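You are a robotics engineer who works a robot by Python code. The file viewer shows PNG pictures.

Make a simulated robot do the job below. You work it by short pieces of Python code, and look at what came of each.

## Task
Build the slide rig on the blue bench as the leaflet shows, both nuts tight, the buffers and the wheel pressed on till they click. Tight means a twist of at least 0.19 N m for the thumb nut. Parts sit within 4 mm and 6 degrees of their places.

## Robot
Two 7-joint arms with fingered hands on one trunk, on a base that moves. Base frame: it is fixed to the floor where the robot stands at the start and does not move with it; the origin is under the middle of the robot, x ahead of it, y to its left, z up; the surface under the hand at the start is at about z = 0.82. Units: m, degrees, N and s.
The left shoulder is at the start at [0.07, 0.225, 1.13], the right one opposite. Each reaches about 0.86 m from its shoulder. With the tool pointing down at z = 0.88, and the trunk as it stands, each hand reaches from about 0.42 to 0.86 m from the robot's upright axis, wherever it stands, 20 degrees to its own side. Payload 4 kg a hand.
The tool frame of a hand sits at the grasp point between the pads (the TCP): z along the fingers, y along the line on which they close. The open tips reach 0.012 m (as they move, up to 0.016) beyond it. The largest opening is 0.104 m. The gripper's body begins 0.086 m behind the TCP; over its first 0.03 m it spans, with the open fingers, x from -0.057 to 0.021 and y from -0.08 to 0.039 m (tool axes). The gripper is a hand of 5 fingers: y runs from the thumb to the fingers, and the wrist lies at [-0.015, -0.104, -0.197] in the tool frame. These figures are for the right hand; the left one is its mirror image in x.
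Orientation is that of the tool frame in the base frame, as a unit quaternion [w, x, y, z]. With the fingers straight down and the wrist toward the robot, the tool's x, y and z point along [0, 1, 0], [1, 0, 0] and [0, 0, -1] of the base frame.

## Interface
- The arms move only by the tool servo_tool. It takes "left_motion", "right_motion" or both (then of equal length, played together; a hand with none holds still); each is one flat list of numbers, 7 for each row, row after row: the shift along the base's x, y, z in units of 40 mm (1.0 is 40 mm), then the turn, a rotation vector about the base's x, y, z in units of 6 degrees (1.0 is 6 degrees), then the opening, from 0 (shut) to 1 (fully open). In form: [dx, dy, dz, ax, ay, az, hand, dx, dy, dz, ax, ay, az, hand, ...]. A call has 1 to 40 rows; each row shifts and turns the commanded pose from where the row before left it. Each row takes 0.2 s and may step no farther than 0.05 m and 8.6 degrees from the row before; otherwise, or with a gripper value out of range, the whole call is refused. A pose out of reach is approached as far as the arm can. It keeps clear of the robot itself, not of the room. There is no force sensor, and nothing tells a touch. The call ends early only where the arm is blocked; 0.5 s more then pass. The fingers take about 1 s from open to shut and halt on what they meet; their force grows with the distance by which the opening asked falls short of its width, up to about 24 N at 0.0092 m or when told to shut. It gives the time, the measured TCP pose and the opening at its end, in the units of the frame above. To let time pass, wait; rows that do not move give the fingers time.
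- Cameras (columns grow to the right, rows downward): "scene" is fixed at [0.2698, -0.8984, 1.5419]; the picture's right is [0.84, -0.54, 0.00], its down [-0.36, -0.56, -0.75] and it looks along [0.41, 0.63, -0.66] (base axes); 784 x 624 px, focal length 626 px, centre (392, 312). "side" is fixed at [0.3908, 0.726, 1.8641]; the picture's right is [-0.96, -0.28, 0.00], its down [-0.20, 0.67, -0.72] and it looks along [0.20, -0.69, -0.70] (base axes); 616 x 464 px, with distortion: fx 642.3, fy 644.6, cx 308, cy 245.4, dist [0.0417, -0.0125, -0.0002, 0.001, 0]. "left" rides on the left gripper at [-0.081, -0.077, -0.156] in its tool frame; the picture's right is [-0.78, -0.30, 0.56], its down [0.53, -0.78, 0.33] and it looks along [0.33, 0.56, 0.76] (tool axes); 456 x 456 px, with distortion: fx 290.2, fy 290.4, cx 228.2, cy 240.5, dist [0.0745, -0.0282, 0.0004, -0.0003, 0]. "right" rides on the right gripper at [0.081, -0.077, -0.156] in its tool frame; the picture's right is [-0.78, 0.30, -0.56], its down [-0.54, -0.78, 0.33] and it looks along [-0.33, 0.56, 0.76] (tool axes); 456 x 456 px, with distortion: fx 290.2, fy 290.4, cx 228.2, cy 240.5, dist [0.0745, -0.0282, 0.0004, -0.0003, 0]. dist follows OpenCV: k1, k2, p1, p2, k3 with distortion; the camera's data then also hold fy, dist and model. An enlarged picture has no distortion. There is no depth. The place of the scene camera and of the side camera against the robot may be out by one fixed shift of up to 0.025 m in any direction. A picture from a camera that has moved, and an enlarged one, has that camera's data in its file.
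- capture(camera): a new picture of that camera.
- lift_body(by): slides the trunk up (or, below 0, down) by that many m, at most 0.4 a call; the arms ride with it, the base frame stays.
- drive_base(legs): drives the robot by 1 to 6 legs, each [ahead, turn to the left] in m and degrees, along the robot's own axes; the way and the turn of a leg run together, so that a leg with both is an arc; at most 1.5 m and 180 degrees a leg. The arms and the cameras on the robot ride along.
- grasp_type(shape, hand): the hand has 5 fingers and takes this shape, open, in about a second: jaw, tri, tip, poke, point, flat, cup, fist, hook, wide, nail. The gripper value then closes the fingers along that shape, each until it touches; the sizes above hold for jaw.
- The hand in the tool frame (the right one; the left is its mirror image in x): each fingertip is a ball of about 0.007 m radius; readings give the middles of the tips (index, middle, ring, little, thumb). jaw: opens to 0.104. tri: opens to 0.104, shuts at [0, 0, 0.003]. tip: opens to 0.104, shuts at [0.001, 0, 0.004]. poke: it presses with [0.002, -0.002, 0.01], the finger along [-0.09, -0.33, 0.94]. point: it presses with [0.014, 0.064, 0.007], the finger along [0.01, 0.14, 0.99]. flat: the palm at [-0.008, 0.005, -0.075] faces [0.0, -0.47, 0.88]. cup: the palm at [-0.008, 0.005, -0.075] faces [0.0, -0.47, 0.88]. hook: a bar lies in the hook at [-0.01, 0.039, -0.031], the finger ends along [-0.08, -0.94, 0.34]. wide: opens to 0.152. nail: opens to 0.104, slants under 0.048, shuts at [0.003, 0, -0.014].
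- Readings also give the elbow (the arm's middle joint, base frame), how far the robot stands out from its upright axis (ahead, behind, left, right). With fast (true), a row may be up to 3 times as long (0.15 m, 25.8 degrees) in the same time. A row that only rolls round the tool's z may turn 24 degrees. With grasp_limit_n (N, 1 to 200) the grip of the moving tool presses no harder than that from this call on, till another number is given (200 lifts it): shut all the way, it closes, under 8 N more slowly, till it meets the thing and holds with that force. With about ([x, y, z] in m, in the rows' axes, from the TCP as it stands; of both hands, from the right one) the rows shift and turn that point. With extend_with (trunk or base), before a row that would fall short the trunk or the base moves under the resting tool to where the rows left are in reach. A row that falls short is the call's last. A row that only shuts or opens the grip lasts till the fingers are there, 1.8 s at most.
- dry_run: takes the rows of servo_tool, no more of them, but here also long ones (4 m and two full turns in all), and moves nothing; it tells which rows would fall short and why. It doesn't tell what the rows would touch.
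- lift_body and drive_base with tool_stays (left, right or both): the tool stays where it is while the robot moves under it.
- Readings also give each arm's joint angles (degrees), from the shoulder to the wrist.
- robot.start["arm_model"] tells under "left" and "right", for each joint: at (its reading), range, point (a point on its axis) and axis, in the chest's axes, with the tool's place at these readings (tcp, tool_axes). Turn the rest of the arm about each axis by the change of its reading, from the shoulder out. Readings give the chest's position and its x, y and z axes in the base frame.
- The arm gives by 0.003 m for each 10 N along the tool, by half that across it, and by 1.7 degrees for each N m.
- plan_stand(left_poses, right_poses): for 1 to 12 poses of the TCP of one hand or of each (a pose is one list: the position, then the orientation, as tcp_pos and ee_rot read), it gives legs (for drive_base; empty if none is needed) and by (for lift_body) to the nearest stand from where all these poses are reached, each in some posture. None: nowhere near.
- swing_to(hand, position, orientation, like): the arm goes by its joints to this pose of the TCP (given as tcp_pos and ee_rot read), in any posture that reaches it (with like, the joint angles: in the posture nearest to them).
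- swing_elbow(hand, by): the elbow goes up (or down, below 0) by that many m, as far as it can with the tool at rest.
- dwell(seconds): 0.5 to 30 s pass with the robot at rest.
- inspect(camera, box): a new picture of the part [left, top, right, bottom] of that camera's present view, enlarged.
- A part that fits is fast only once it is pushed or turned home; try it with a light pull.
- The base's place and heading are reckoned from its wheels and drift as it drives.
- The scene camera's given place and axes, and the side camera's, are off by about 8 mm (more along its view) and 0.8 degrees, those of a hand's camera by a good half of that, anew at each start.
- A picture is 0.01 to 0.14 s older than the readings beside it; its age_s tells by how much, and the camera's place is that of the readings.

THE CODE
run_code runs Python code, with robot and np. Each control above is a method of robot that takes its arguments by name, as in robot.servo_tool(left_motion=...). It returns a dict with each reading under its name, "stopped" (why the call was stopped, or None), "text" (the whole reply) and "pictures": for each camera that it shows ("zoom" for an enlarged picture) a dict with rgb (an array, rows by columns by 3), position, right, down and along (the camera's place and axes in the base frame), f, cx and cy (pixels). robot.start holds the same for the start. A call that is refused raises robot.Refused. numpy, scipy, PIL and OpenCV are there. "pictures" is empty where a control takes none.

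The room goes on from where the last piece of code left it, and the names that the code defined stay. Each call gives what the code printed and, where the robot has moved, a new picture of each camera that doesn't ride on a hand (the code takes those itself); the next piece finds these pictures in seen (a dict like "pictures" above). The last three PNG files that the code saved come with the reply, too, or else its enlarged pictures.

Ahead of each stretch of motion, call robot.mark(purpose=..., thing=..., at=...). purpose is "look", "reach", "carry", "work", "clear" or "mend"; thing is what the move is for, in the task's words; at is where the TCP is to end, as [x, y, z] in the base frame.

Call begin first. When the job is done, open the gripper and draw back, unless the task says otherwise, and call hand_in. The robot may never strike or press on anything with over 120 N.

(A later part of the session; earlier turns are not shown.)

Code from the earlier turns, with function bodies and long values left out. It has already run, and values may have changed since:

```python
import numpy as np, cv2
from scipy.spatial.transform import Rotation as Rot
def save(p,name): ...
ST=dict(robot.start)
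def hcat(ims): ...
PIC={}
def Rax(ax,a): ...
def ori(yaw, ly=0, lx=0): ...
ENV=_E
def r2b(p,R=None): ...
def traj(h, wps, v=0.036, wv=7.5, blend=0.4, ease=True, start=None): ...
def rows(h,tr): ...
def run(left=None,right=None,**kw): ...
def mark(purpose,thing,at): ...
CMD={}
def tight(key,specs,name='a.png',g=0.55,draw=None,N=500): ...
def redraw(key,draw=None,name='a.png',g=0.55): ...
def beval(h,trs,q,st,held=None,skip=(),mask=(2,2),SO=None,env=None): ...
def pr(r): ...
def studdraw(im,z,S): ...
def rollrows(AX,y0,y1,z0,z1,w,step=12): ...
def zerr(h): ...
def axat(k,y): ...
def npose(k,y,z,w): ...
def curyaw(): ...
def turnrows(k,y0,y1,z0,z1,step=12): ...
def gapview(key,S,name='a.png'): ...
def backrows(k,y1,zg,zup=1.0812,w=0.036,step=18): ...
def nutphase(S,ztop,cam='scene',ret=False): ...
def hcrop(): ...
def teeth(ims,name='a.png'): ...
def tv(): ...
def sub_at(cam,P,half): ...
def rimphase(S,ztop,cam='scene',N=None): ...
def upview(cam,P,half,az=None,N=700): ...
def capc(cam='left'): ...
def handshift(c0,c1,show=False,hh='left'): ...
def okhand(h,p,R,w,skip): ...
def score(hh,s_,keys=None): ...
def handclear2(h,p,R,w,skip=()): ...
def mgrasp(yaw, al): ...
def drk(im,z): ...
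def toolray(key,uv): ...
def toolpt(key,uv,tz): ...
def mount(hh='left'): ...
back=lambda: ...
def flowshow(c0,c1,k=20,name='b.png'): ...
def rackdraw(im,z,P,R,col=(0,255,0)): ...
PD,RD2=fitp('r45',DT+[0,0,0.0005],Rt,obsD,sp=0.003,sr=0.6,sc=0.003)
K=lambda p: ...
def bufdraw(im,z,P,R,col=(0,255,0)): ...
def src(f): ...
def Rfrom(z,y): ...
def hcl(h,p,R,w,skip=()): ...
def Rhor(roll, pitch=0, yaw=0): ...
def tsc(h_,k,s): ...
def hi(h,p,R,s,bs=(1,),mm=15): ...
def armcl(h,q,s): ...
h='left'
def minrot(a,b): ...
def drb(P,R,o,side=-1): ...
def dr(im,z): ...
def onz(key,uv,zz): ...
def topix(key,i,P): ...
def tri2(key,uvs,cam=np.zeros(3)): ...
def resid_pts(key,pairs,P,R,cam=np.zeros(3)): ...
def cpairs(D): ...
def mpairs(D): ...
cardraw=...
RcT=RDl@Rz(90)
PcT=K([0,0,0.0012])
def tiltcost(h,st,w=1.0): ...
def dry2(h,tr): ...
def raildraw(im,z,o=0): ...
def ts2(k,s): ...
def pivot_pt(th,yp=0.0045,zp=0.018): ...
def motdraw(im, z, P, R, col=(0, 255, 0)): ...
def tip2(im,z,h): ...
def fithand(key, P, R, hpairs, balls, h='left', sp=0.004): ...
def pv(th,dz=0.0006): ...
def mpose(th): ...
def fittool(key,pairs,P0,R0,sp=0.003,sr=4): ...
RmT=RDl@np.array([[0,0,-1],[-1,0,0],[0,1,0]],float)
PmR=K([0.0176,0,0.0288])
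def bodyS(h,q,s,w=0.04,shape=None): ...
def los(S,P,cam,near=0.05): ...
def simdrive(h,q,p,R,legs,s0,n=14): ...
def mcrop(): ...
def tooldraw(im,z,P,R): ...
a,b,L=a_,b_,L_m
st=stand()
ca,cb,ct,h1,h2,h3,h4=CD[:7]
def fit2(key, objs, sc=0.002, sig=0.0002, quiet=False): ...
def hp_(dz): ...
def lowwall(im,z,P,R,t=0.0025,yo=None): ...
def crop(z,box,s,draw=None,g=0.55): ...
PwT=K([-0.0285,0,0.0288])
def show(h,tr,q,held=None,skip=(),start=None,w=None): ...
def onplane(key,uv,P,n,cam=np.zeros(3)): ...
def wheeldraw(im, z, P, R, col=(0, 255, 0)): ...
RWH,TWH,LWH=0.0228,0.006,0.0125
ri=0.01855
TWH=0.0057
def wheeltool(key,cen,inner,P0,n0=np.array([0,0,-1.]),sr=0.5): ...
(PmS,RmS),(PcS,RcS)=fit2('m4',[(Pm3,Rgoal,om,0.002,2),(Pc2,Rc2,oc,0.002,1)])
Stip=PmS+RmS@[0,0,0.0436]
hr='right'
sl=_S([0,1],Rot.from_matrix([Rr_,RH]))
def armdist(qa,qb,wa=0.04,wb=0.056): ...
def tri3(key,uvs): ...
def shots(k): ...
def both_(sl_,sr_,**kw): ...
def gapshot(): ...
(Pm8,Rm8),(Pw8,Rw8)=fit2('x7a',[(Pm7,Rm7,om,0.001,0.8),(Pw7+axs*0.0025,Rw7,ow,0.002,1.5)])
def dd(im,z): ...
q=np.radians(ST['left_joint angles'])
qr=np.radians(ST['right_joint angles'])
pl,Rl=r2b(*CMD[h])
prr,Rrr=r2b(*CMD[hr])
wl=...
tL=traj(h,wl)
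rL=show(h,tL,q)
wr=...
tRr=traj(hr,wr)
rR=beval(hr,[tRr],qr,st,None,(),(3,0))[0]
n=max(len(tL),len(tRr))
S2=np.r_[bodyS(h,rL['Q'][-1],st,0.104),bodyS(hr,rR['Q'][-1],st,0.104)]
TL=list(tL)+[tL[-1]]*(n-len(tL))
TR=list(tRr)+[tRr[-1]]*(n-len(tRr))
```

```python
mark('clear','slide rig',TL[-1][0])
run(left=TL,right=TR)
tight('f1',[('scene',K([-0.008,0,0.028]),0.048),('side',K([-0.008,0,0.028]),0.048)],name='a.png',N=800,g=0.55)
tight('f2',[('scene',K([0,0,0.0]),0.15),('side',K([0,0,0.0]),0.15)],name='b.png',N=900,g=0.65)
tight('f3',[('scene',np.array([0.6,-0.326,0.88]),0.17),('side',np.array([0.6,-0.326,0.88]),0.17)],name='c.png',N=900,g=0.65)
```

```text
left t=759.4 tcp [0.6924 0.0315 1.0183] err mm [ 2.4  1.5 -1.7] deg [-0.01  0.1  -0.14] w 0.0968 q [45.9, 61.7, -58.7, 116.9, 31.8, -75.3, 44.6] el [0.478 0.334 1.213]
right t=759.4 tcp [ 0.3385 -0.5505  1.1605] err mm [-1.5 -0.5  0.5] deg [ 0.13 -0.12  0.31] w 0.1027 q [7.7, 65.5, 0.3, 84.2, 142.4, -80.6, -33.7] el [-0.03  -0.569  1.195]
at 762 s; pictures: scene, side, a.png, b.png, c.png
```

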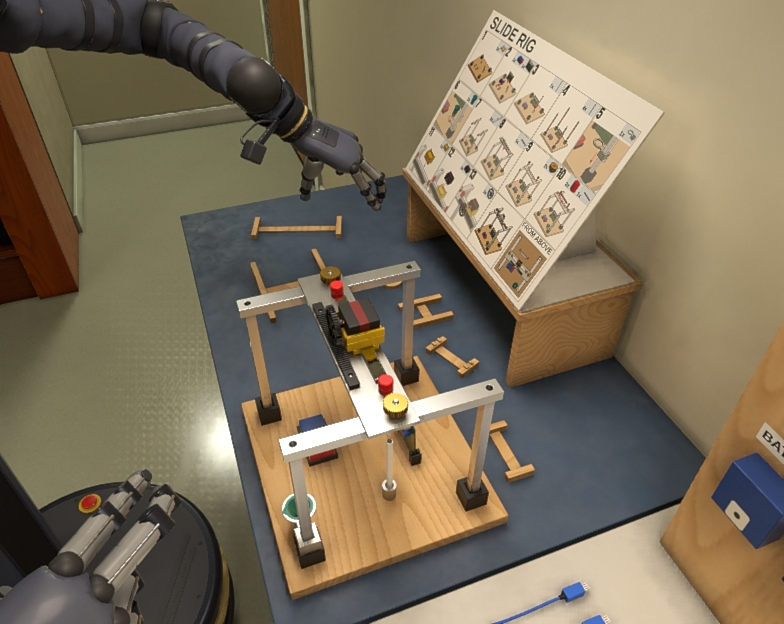

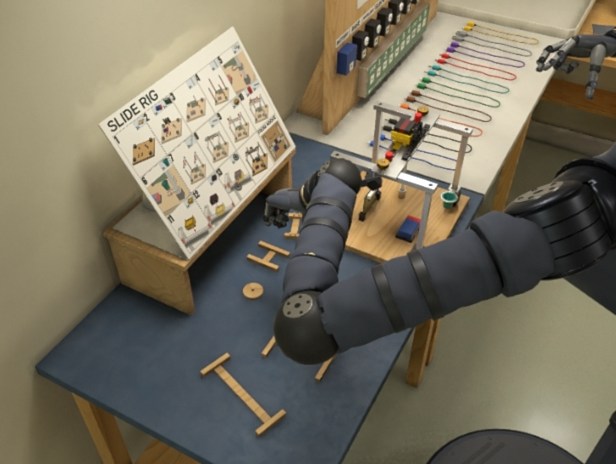

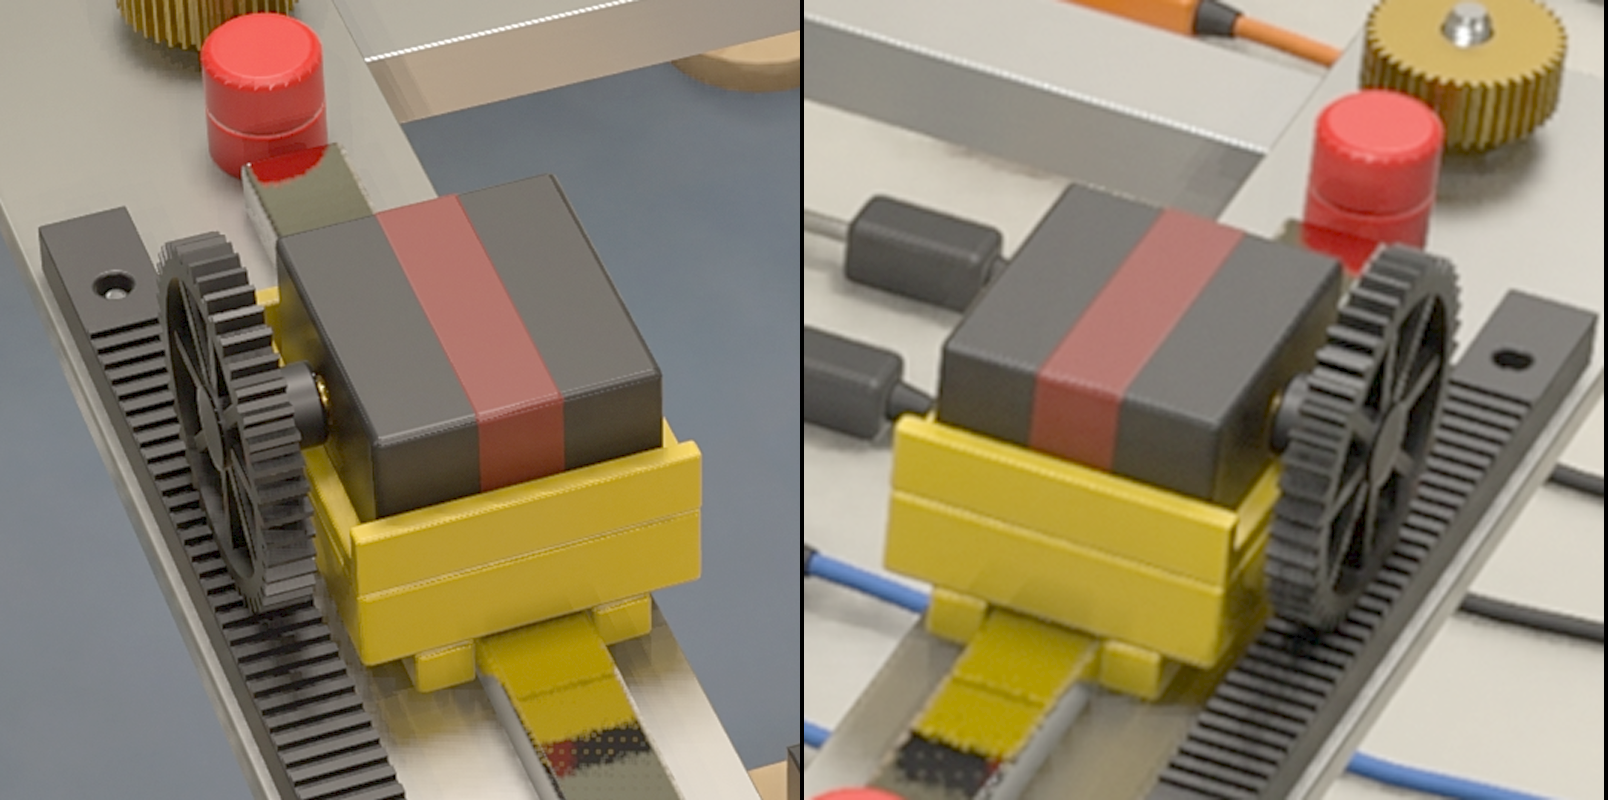

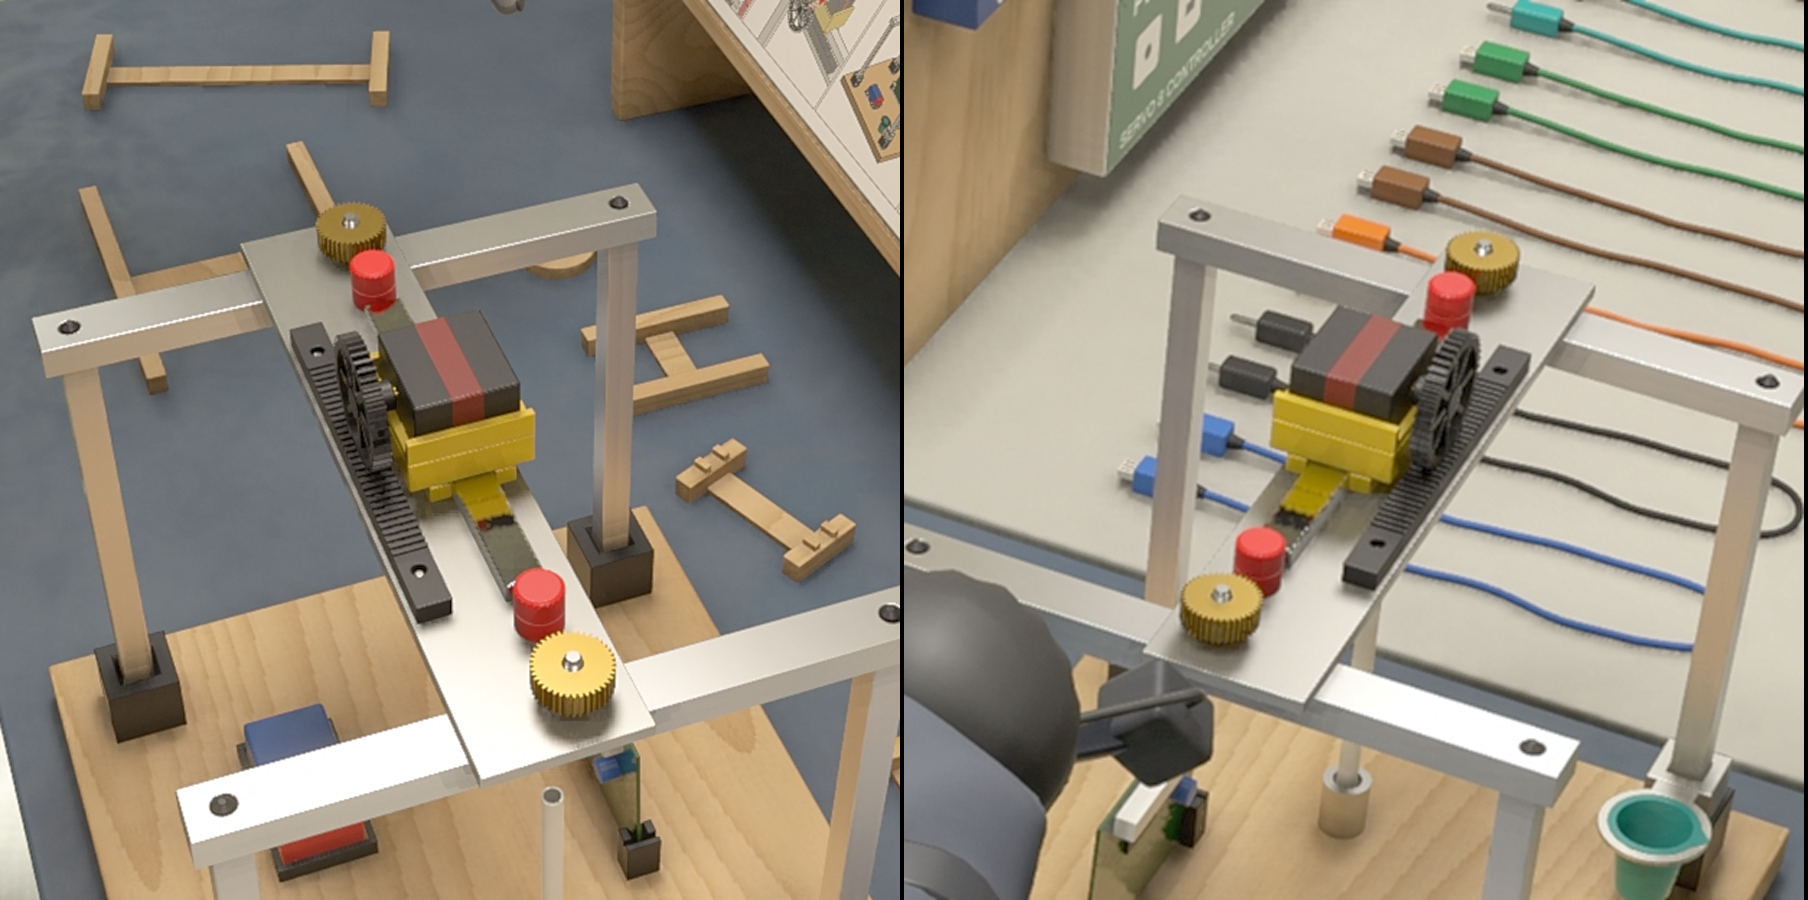

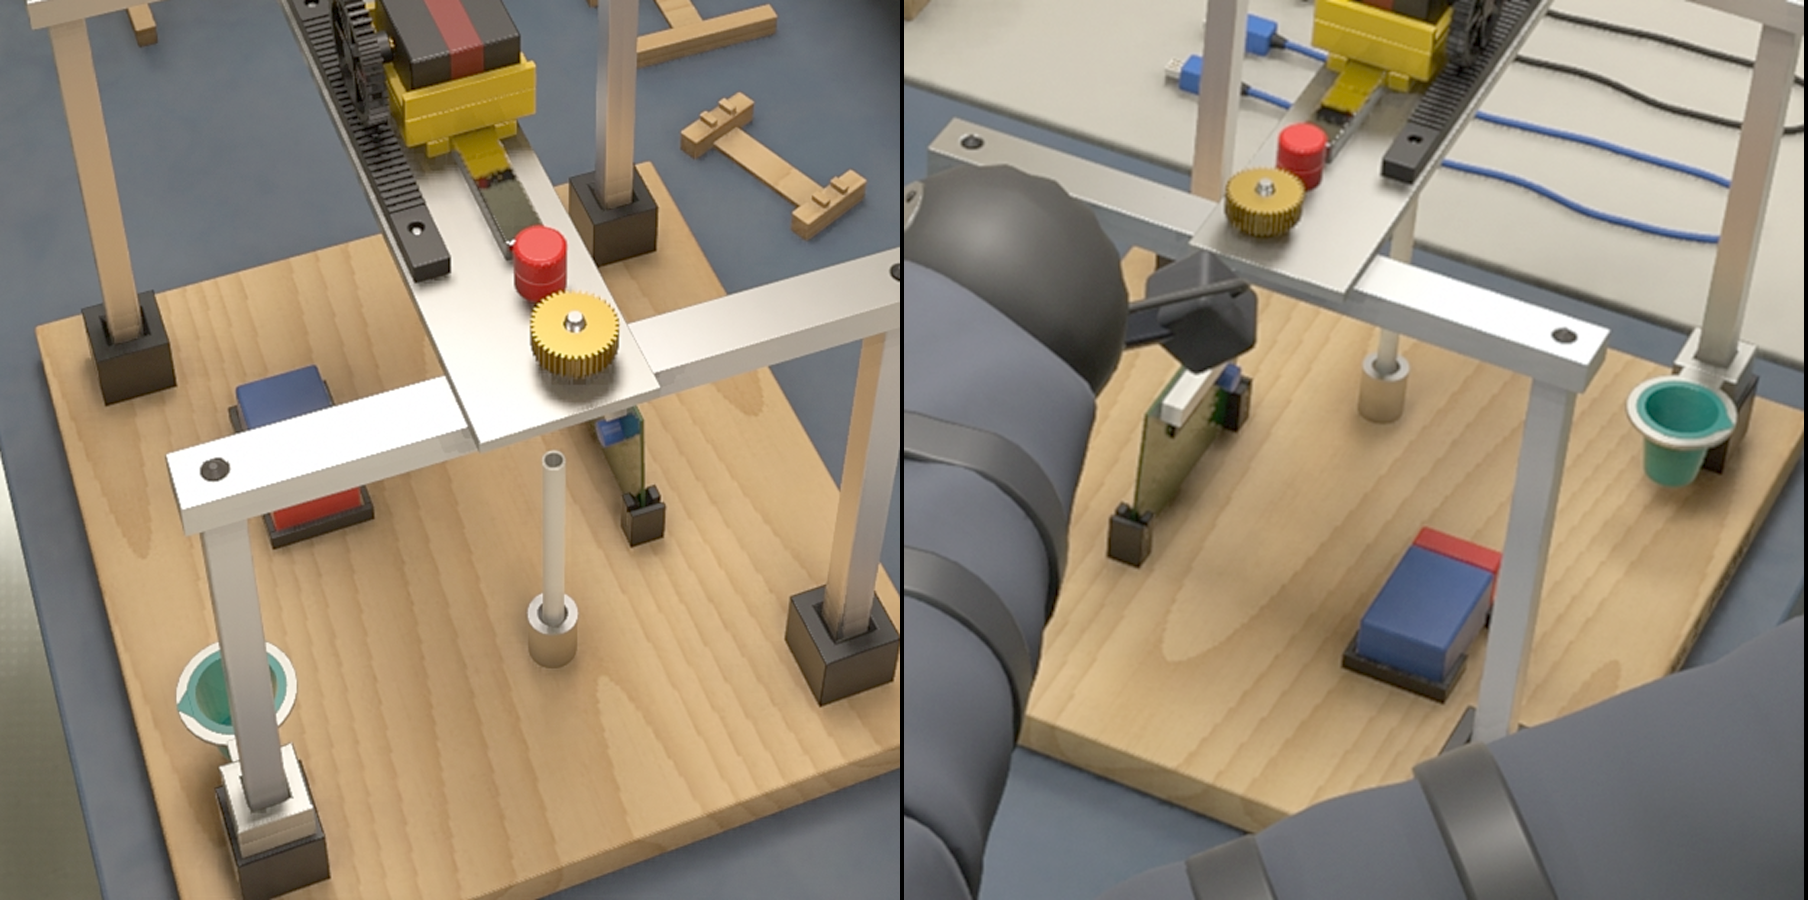

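```python
om=[('p',(-a,b,0),(553,173),(946,347)),('p',(a,b,0),(661,374),(1071,182)),('p',(a,b,L),(376,444),(1345,260)),('p',(-a,b,L),(277,238),(1217,428))]
oc=[('p',(-ca,cb,h1),(364,667)),('p',(-ca,-cb,h1),(701,576)),('p',(-ca,-cb,h2),(700,511)),('p',(-ca,-cb,h4),(700,455)),('p',(-ca,cb,h4),(355,541)),('p',(-ca,cb,h2),(359,598)),('p',(ca,cb,h4),(1232,524)),
    ('p',(ca,cb,h1),(1215,670)),('p',(ca,-cb,h1),(883,565)),('p',(ca,-cb,h4),(896,425)),('p',(ca,cb,h2),(1224,586)),('p',(ca,-cb,h2),(891,492))]
ow=[('p',(0,0,0.0004),(211,427),(1388,442)),('c',(0,0,0),(0,0,1),ri,(175,272),(250,575),(1438,288),(1333,594))]
(PmF,RmF),(PcF,RcF),(PwF,RwF)=fit2('f1',[(PmS,RmS,om,0.002,2),(PcS,RcS,oc,0.002,1),(Pw8,Rw8,ow,0.002,2)])
redraw('f1',lambda im,z:(motdraw(im,z,PmF-fit2.cam[z['cam']],RmF),cardraw(im,z,PcF-fit2.cam[z['cam']],RcF,(255,0,255)),wheeldraw(im,z,PwF-fit2.cam[z['cam']],RwF)),name='a.png')
ang_=lambda A,B_: round(float(np.degrees(np.linalg.norm(Rot.from_matrix(A@B_.T).as_rotvec()))),1)
print('carriage off',((PcF-PcT)*1000).round(1),ang_(RcF,RcT)); print('motor off',((PmF-PmR)*1000).round(1),ang_(RmF,RmT)); print('wheel mid off',((PwF-RwF[:,2]*TWH/2-PwT)*1000).round(1),RwF[:,2].round(3))
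print('hub gap',((PwF-RwF[:,2]*LWH-(PmF+RmF@[0,0,L]))*1000).round(1))
for nm,uvs in [('NL',[(69,323),(1532,744)]),('FL',[(619,199),(917,543)]),('FR',[(890,610),(1199,212)]),('NR',[(222,803),(1767,378)]),('studL',[(350,217),(1221,590)]),('studR',[(573,655),(1483,244)])]:
    X,rs=tri3('f2',uvs); s=ENV.get('sock'+nm); print(nm,X.round(4),rs,None if s is None else ((X-s[0])[:2]*1000).round(1))
print('sock centre',np.mean([ENV['sock'+n][0] for n in('NL','FL','NR','FR')],0),'PD',PD)
```

```text
obj 0 [ 0.6231 -0.3253  1.0894] d [-0.   0.5  0.2] [-0.   0.1  0.2] sd [0.2 0.5 0.4] [0.3 0.4 0.2]
obj 1 [ 0.605  -0.3254  1.0614] d [-0.1  0.4  0.2] [ 0.4 -0.2  0. ] sd [0.2 0.5 0.4] [0.5 0.2 0.2]
obj 2 [ 0.5738 -0.325   1.0898] d [ 0.6 -0.3  1.7] [ 0.  -0.8 -0. ] sd [0.2 0.5 0.4] [2.  1.3 1.6]
cams [-0.   0.   0.   0.  -0.   0.   0.1  0.2 -0.1] 
 res [ 0.1 -0.1 -0.  -0.2 -0.2  0.  -0.   0.1 -0.   0.   0.1 -0.1  0.   0.  -0.  -0.  -0.   0.   0.  -0.   0.   0.   0.   0.  -0.1  0.1 -0.1 -0.1 -0.2 -0.   0.1  0.1  0.1  0.1  0.1  0.1  0.  -0.1  0.
 -0.  -0.  -0.  -0.1  0.   0.1  0.1 -0.1 -0.1 -0.   0.2 -0.  -0.  -0.   0.1 -0.1  0.2  0.1  0.1 -0.2 -0.   0.   0.   0.1  0.  -0.   0.   0.1 -0.   0.1  0.1]
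carriage off [0.1 1.  0.6] 0.4
motor off [0.9 0.9 0.8] 0.8
wheel mid off [0.6 1.4 1.8] [-1.    -0.001 -0.017]
hub gap [-1.7  0.1  0.5]
NL [ 0.4993 -0.2128  1.0562] [np.float64(0.1), np.float64(0.1)] [0.5 1.2]
FL [ 0.711  -0.2143  1.0564] [np.float64(0.0), np.float64(0.0)] [-0.2  0. ]
FR [ 0.7109 -0.4387  1.0561] [np.float64(0.4), np.float64(0.4)] [-0.1 -0.2]
NR [ 0.4993 -0.4366  1.0558] [np.float64(0.6), np.float64(0.6)] [0.7 1.4]
studL [ 0.6051 -0.2136  1.076 ] [np.float64(0.3), np.float64(0.3)] None
studR [ 0.6054 -0.4371  1.0762] [np.float64(0.0), np.float64(0.0)] None
sock centre [ 0.6049 -0.3262  0.8555] PD [ 0.605  -0.3264  1.0596]
at 762 s; pictures: a.png
```

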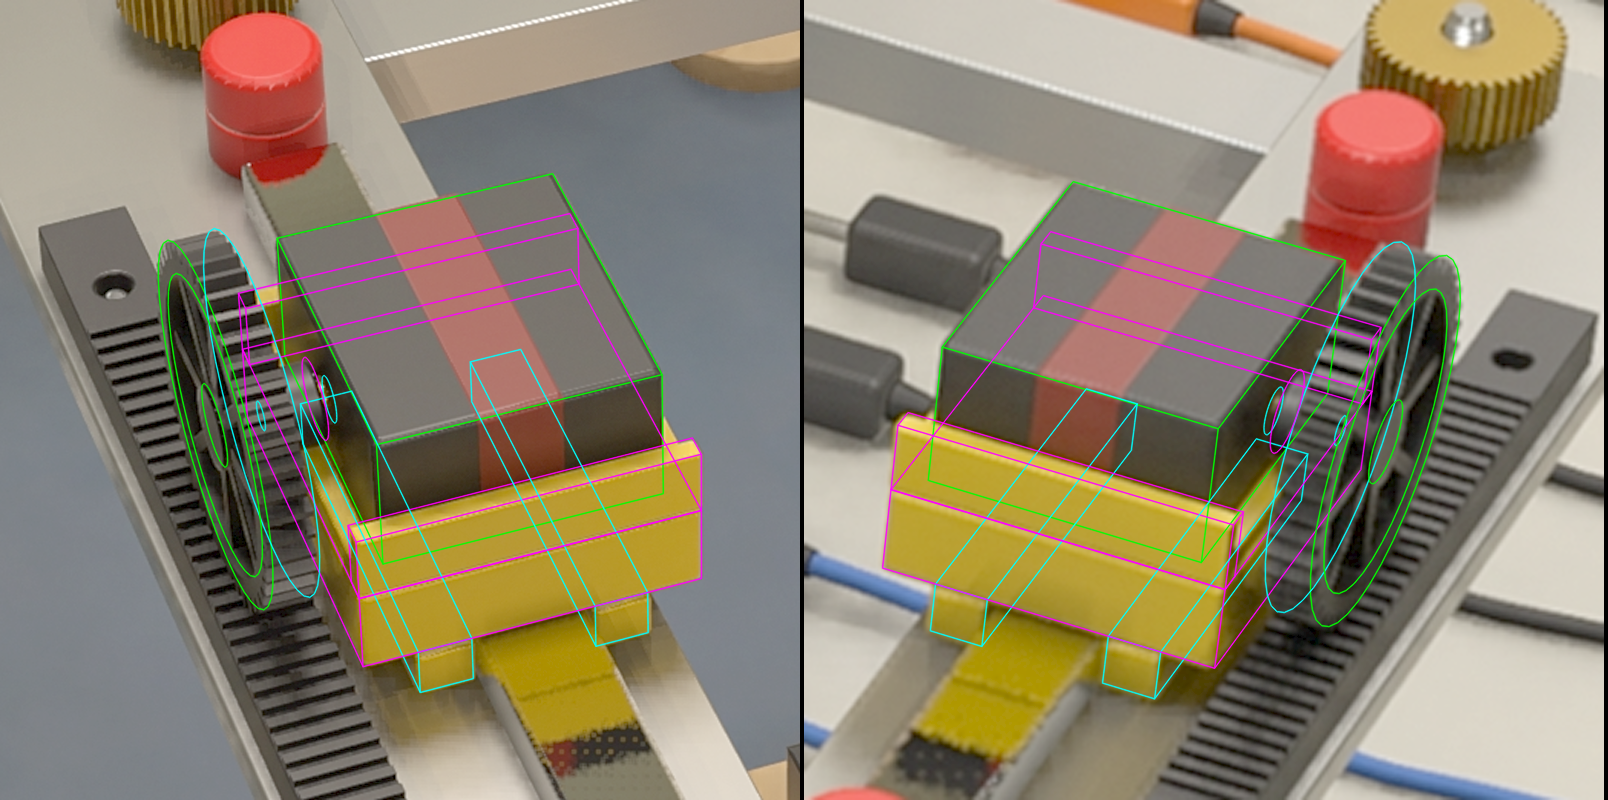

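```python
ims=[]
for cam in ('scene','side'):
    A=robot.start['pictures'][cam]['rgb']; Bn=robot.capture(camera=cam)['pictures'][cam]['rgb']
    ims.append(hcat([np.ascontiguousarray(A),np.ascontiguousarray(Bn)]))
save(ims[0],'a.png'); save(cv2.resize(ims[1],None,fx=1.4,fy=1.4,interpolation=cv2.INTER_CUBIC),'b.png')
tight('f4',[('right',np.array([0.6,-0.326,0.96]),0.2)],name='c.png',N=1000,g=0.65)
```

```text
at 766 s; pictures: a.png, b.png, c.png
```

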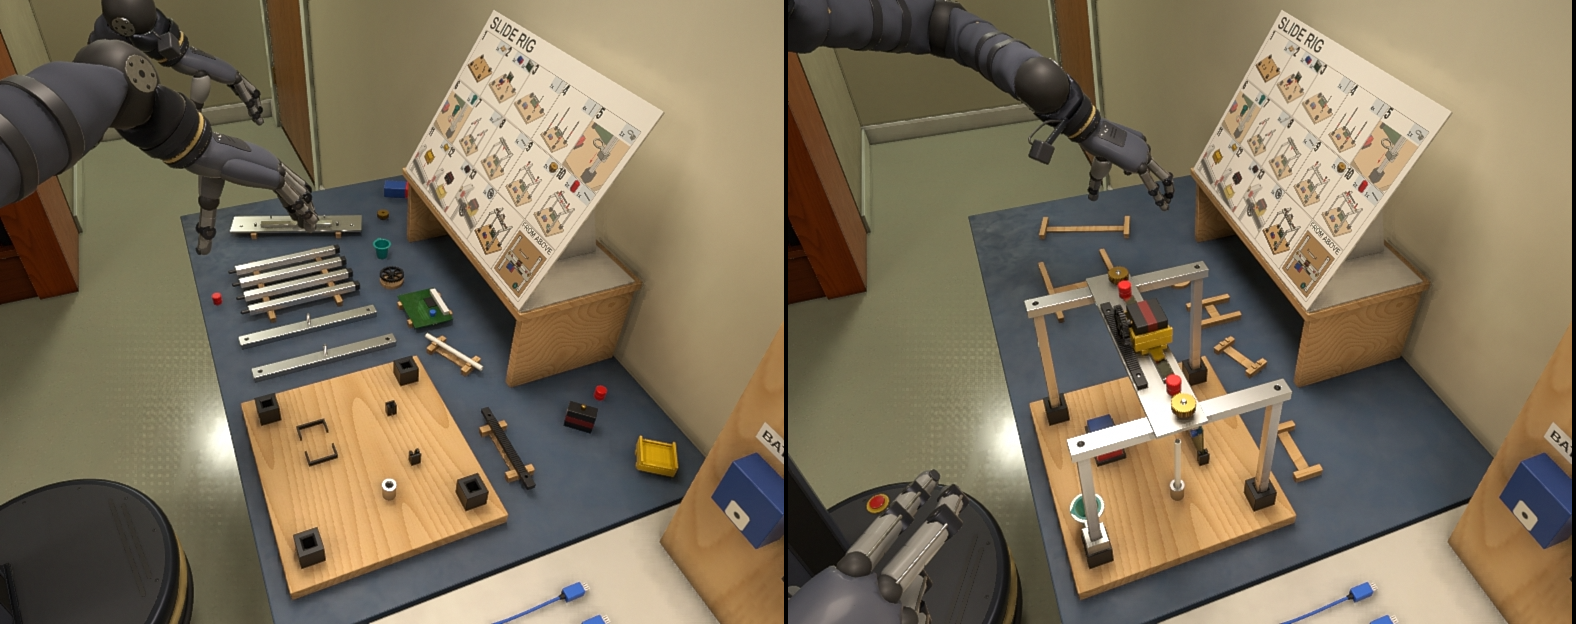

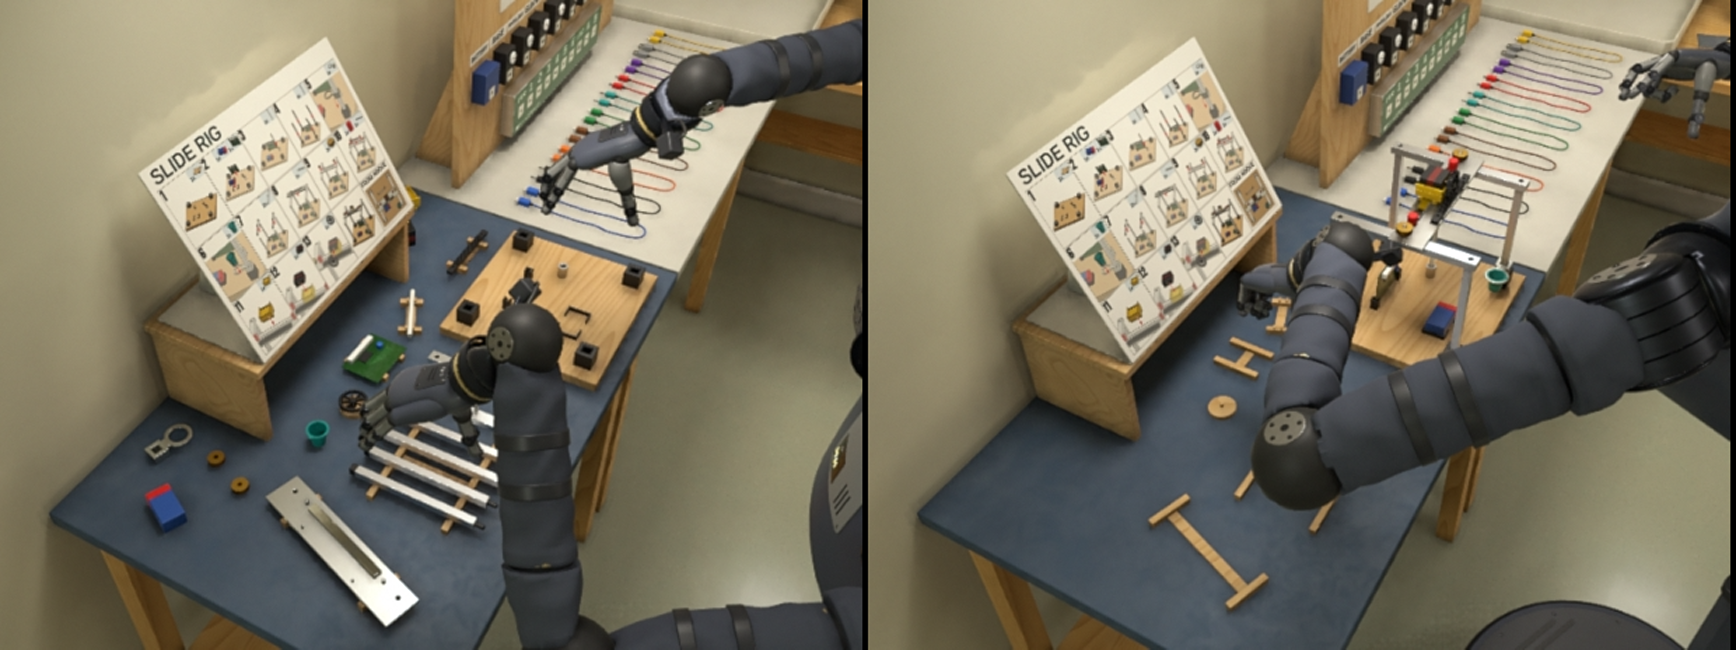

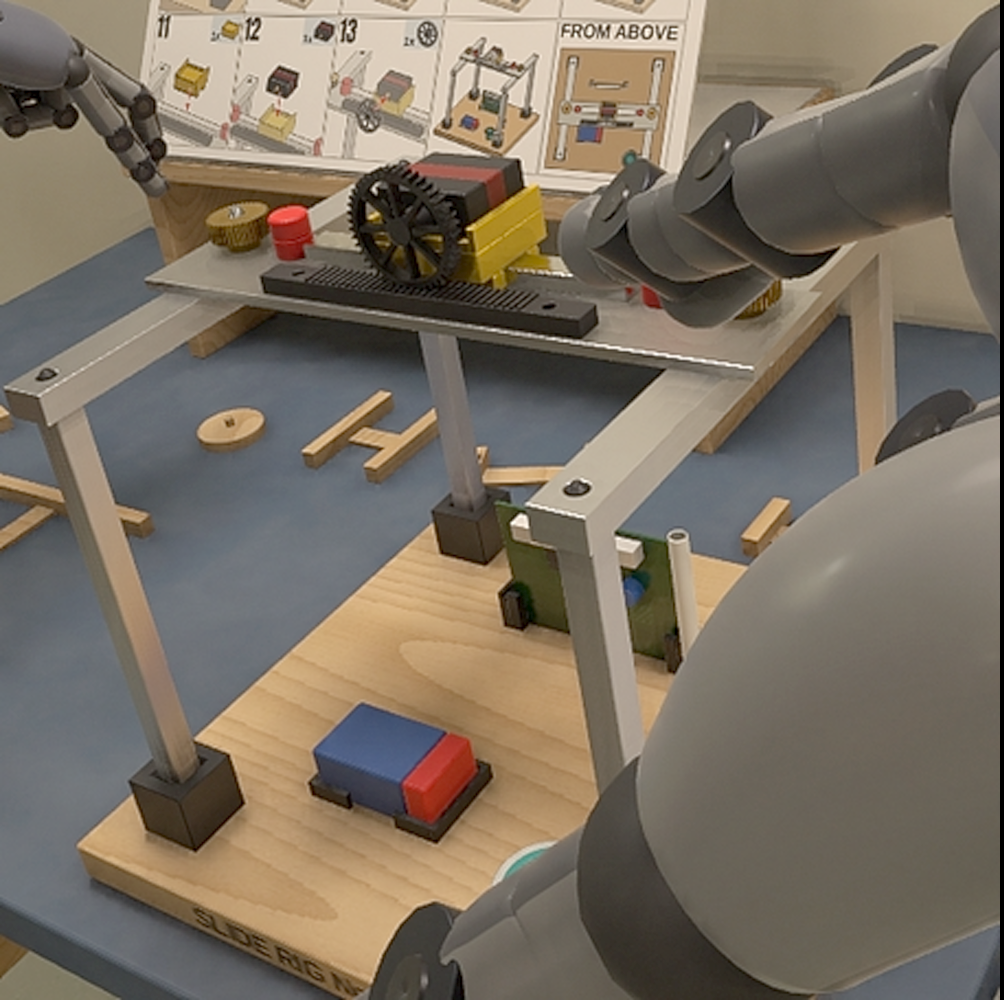

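```python
tight('f5',[('scene',K([-0.008,0,0.028]),0.048),('side',K([-0.008,0,0.028]),0.048)],name='a.png',N=800,g=0.55)
for (z1,_),(z2,_) in zip(PIC['f1'],PIC['f5']):
    g_1=cv2.cvtColor(z1['rgb'],cv2.COLOR_RGB2GRAY).astype(np.float32)[180:680,150:700]; g_2=cv2.cvtColor(z2['rgb'],cv2.COLOR_RGB2GRAY).astype(np.float32)[180:680,150:700]
    print(z1['cam'],np.round(cv2.phaseCorrelate(g_1,g_2)[0],2),'px at about 8 px/mm; mean diff',np.abs(g_1-g_2).mean().round(1))
```

```text
scene [-0.01 -0.  ] px at about 8 px/mm; mean diff 0.7
side [ 0.02 -0.  ] px at about 8 px/mm; mean diff 0.7
at 768 s; pictures: a.png
```

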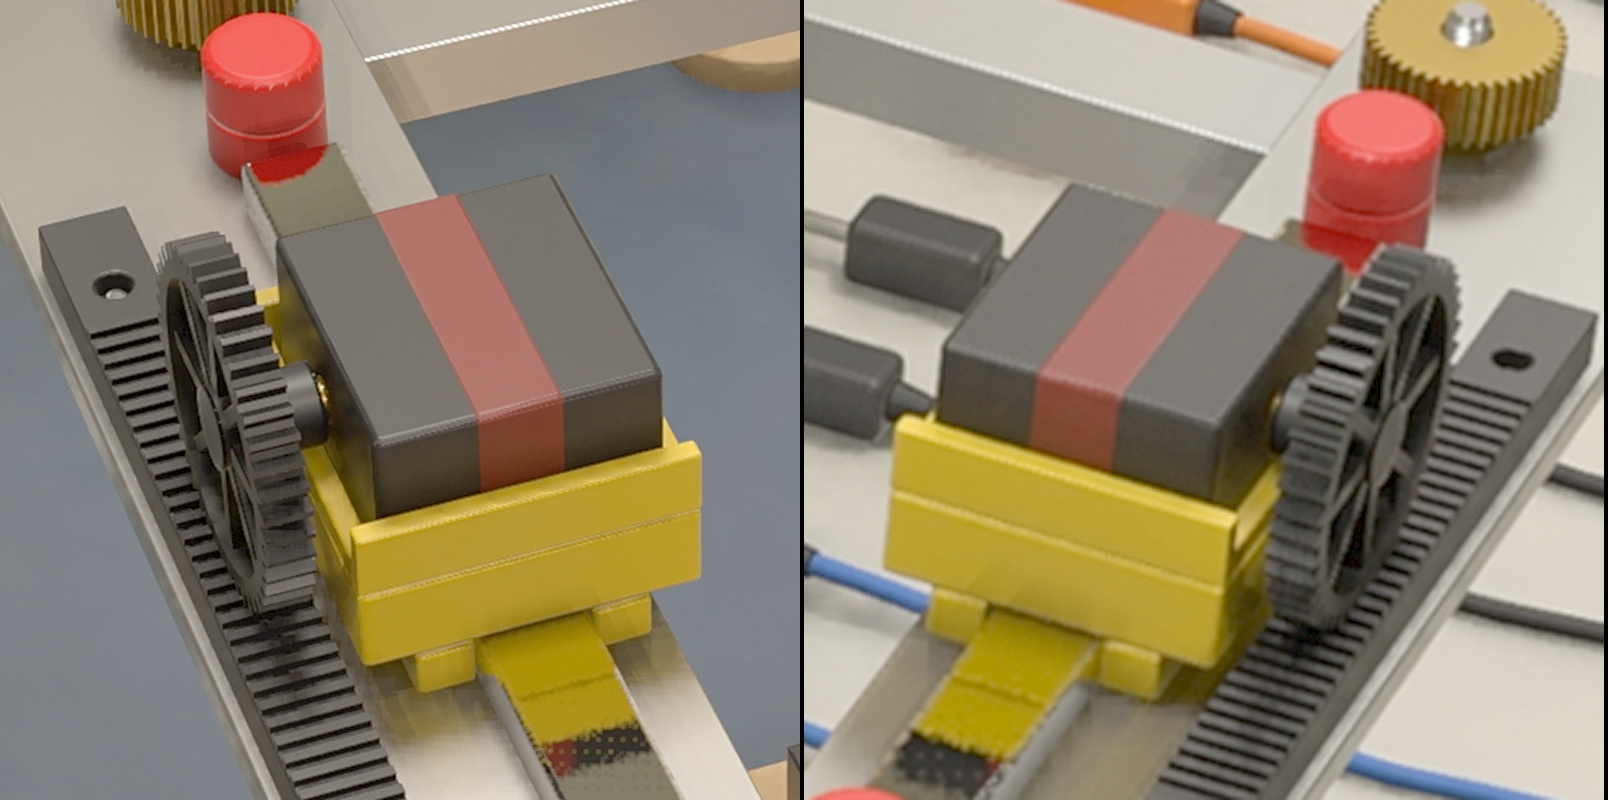

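Request:
hand_in()

```text
Handed in.
```

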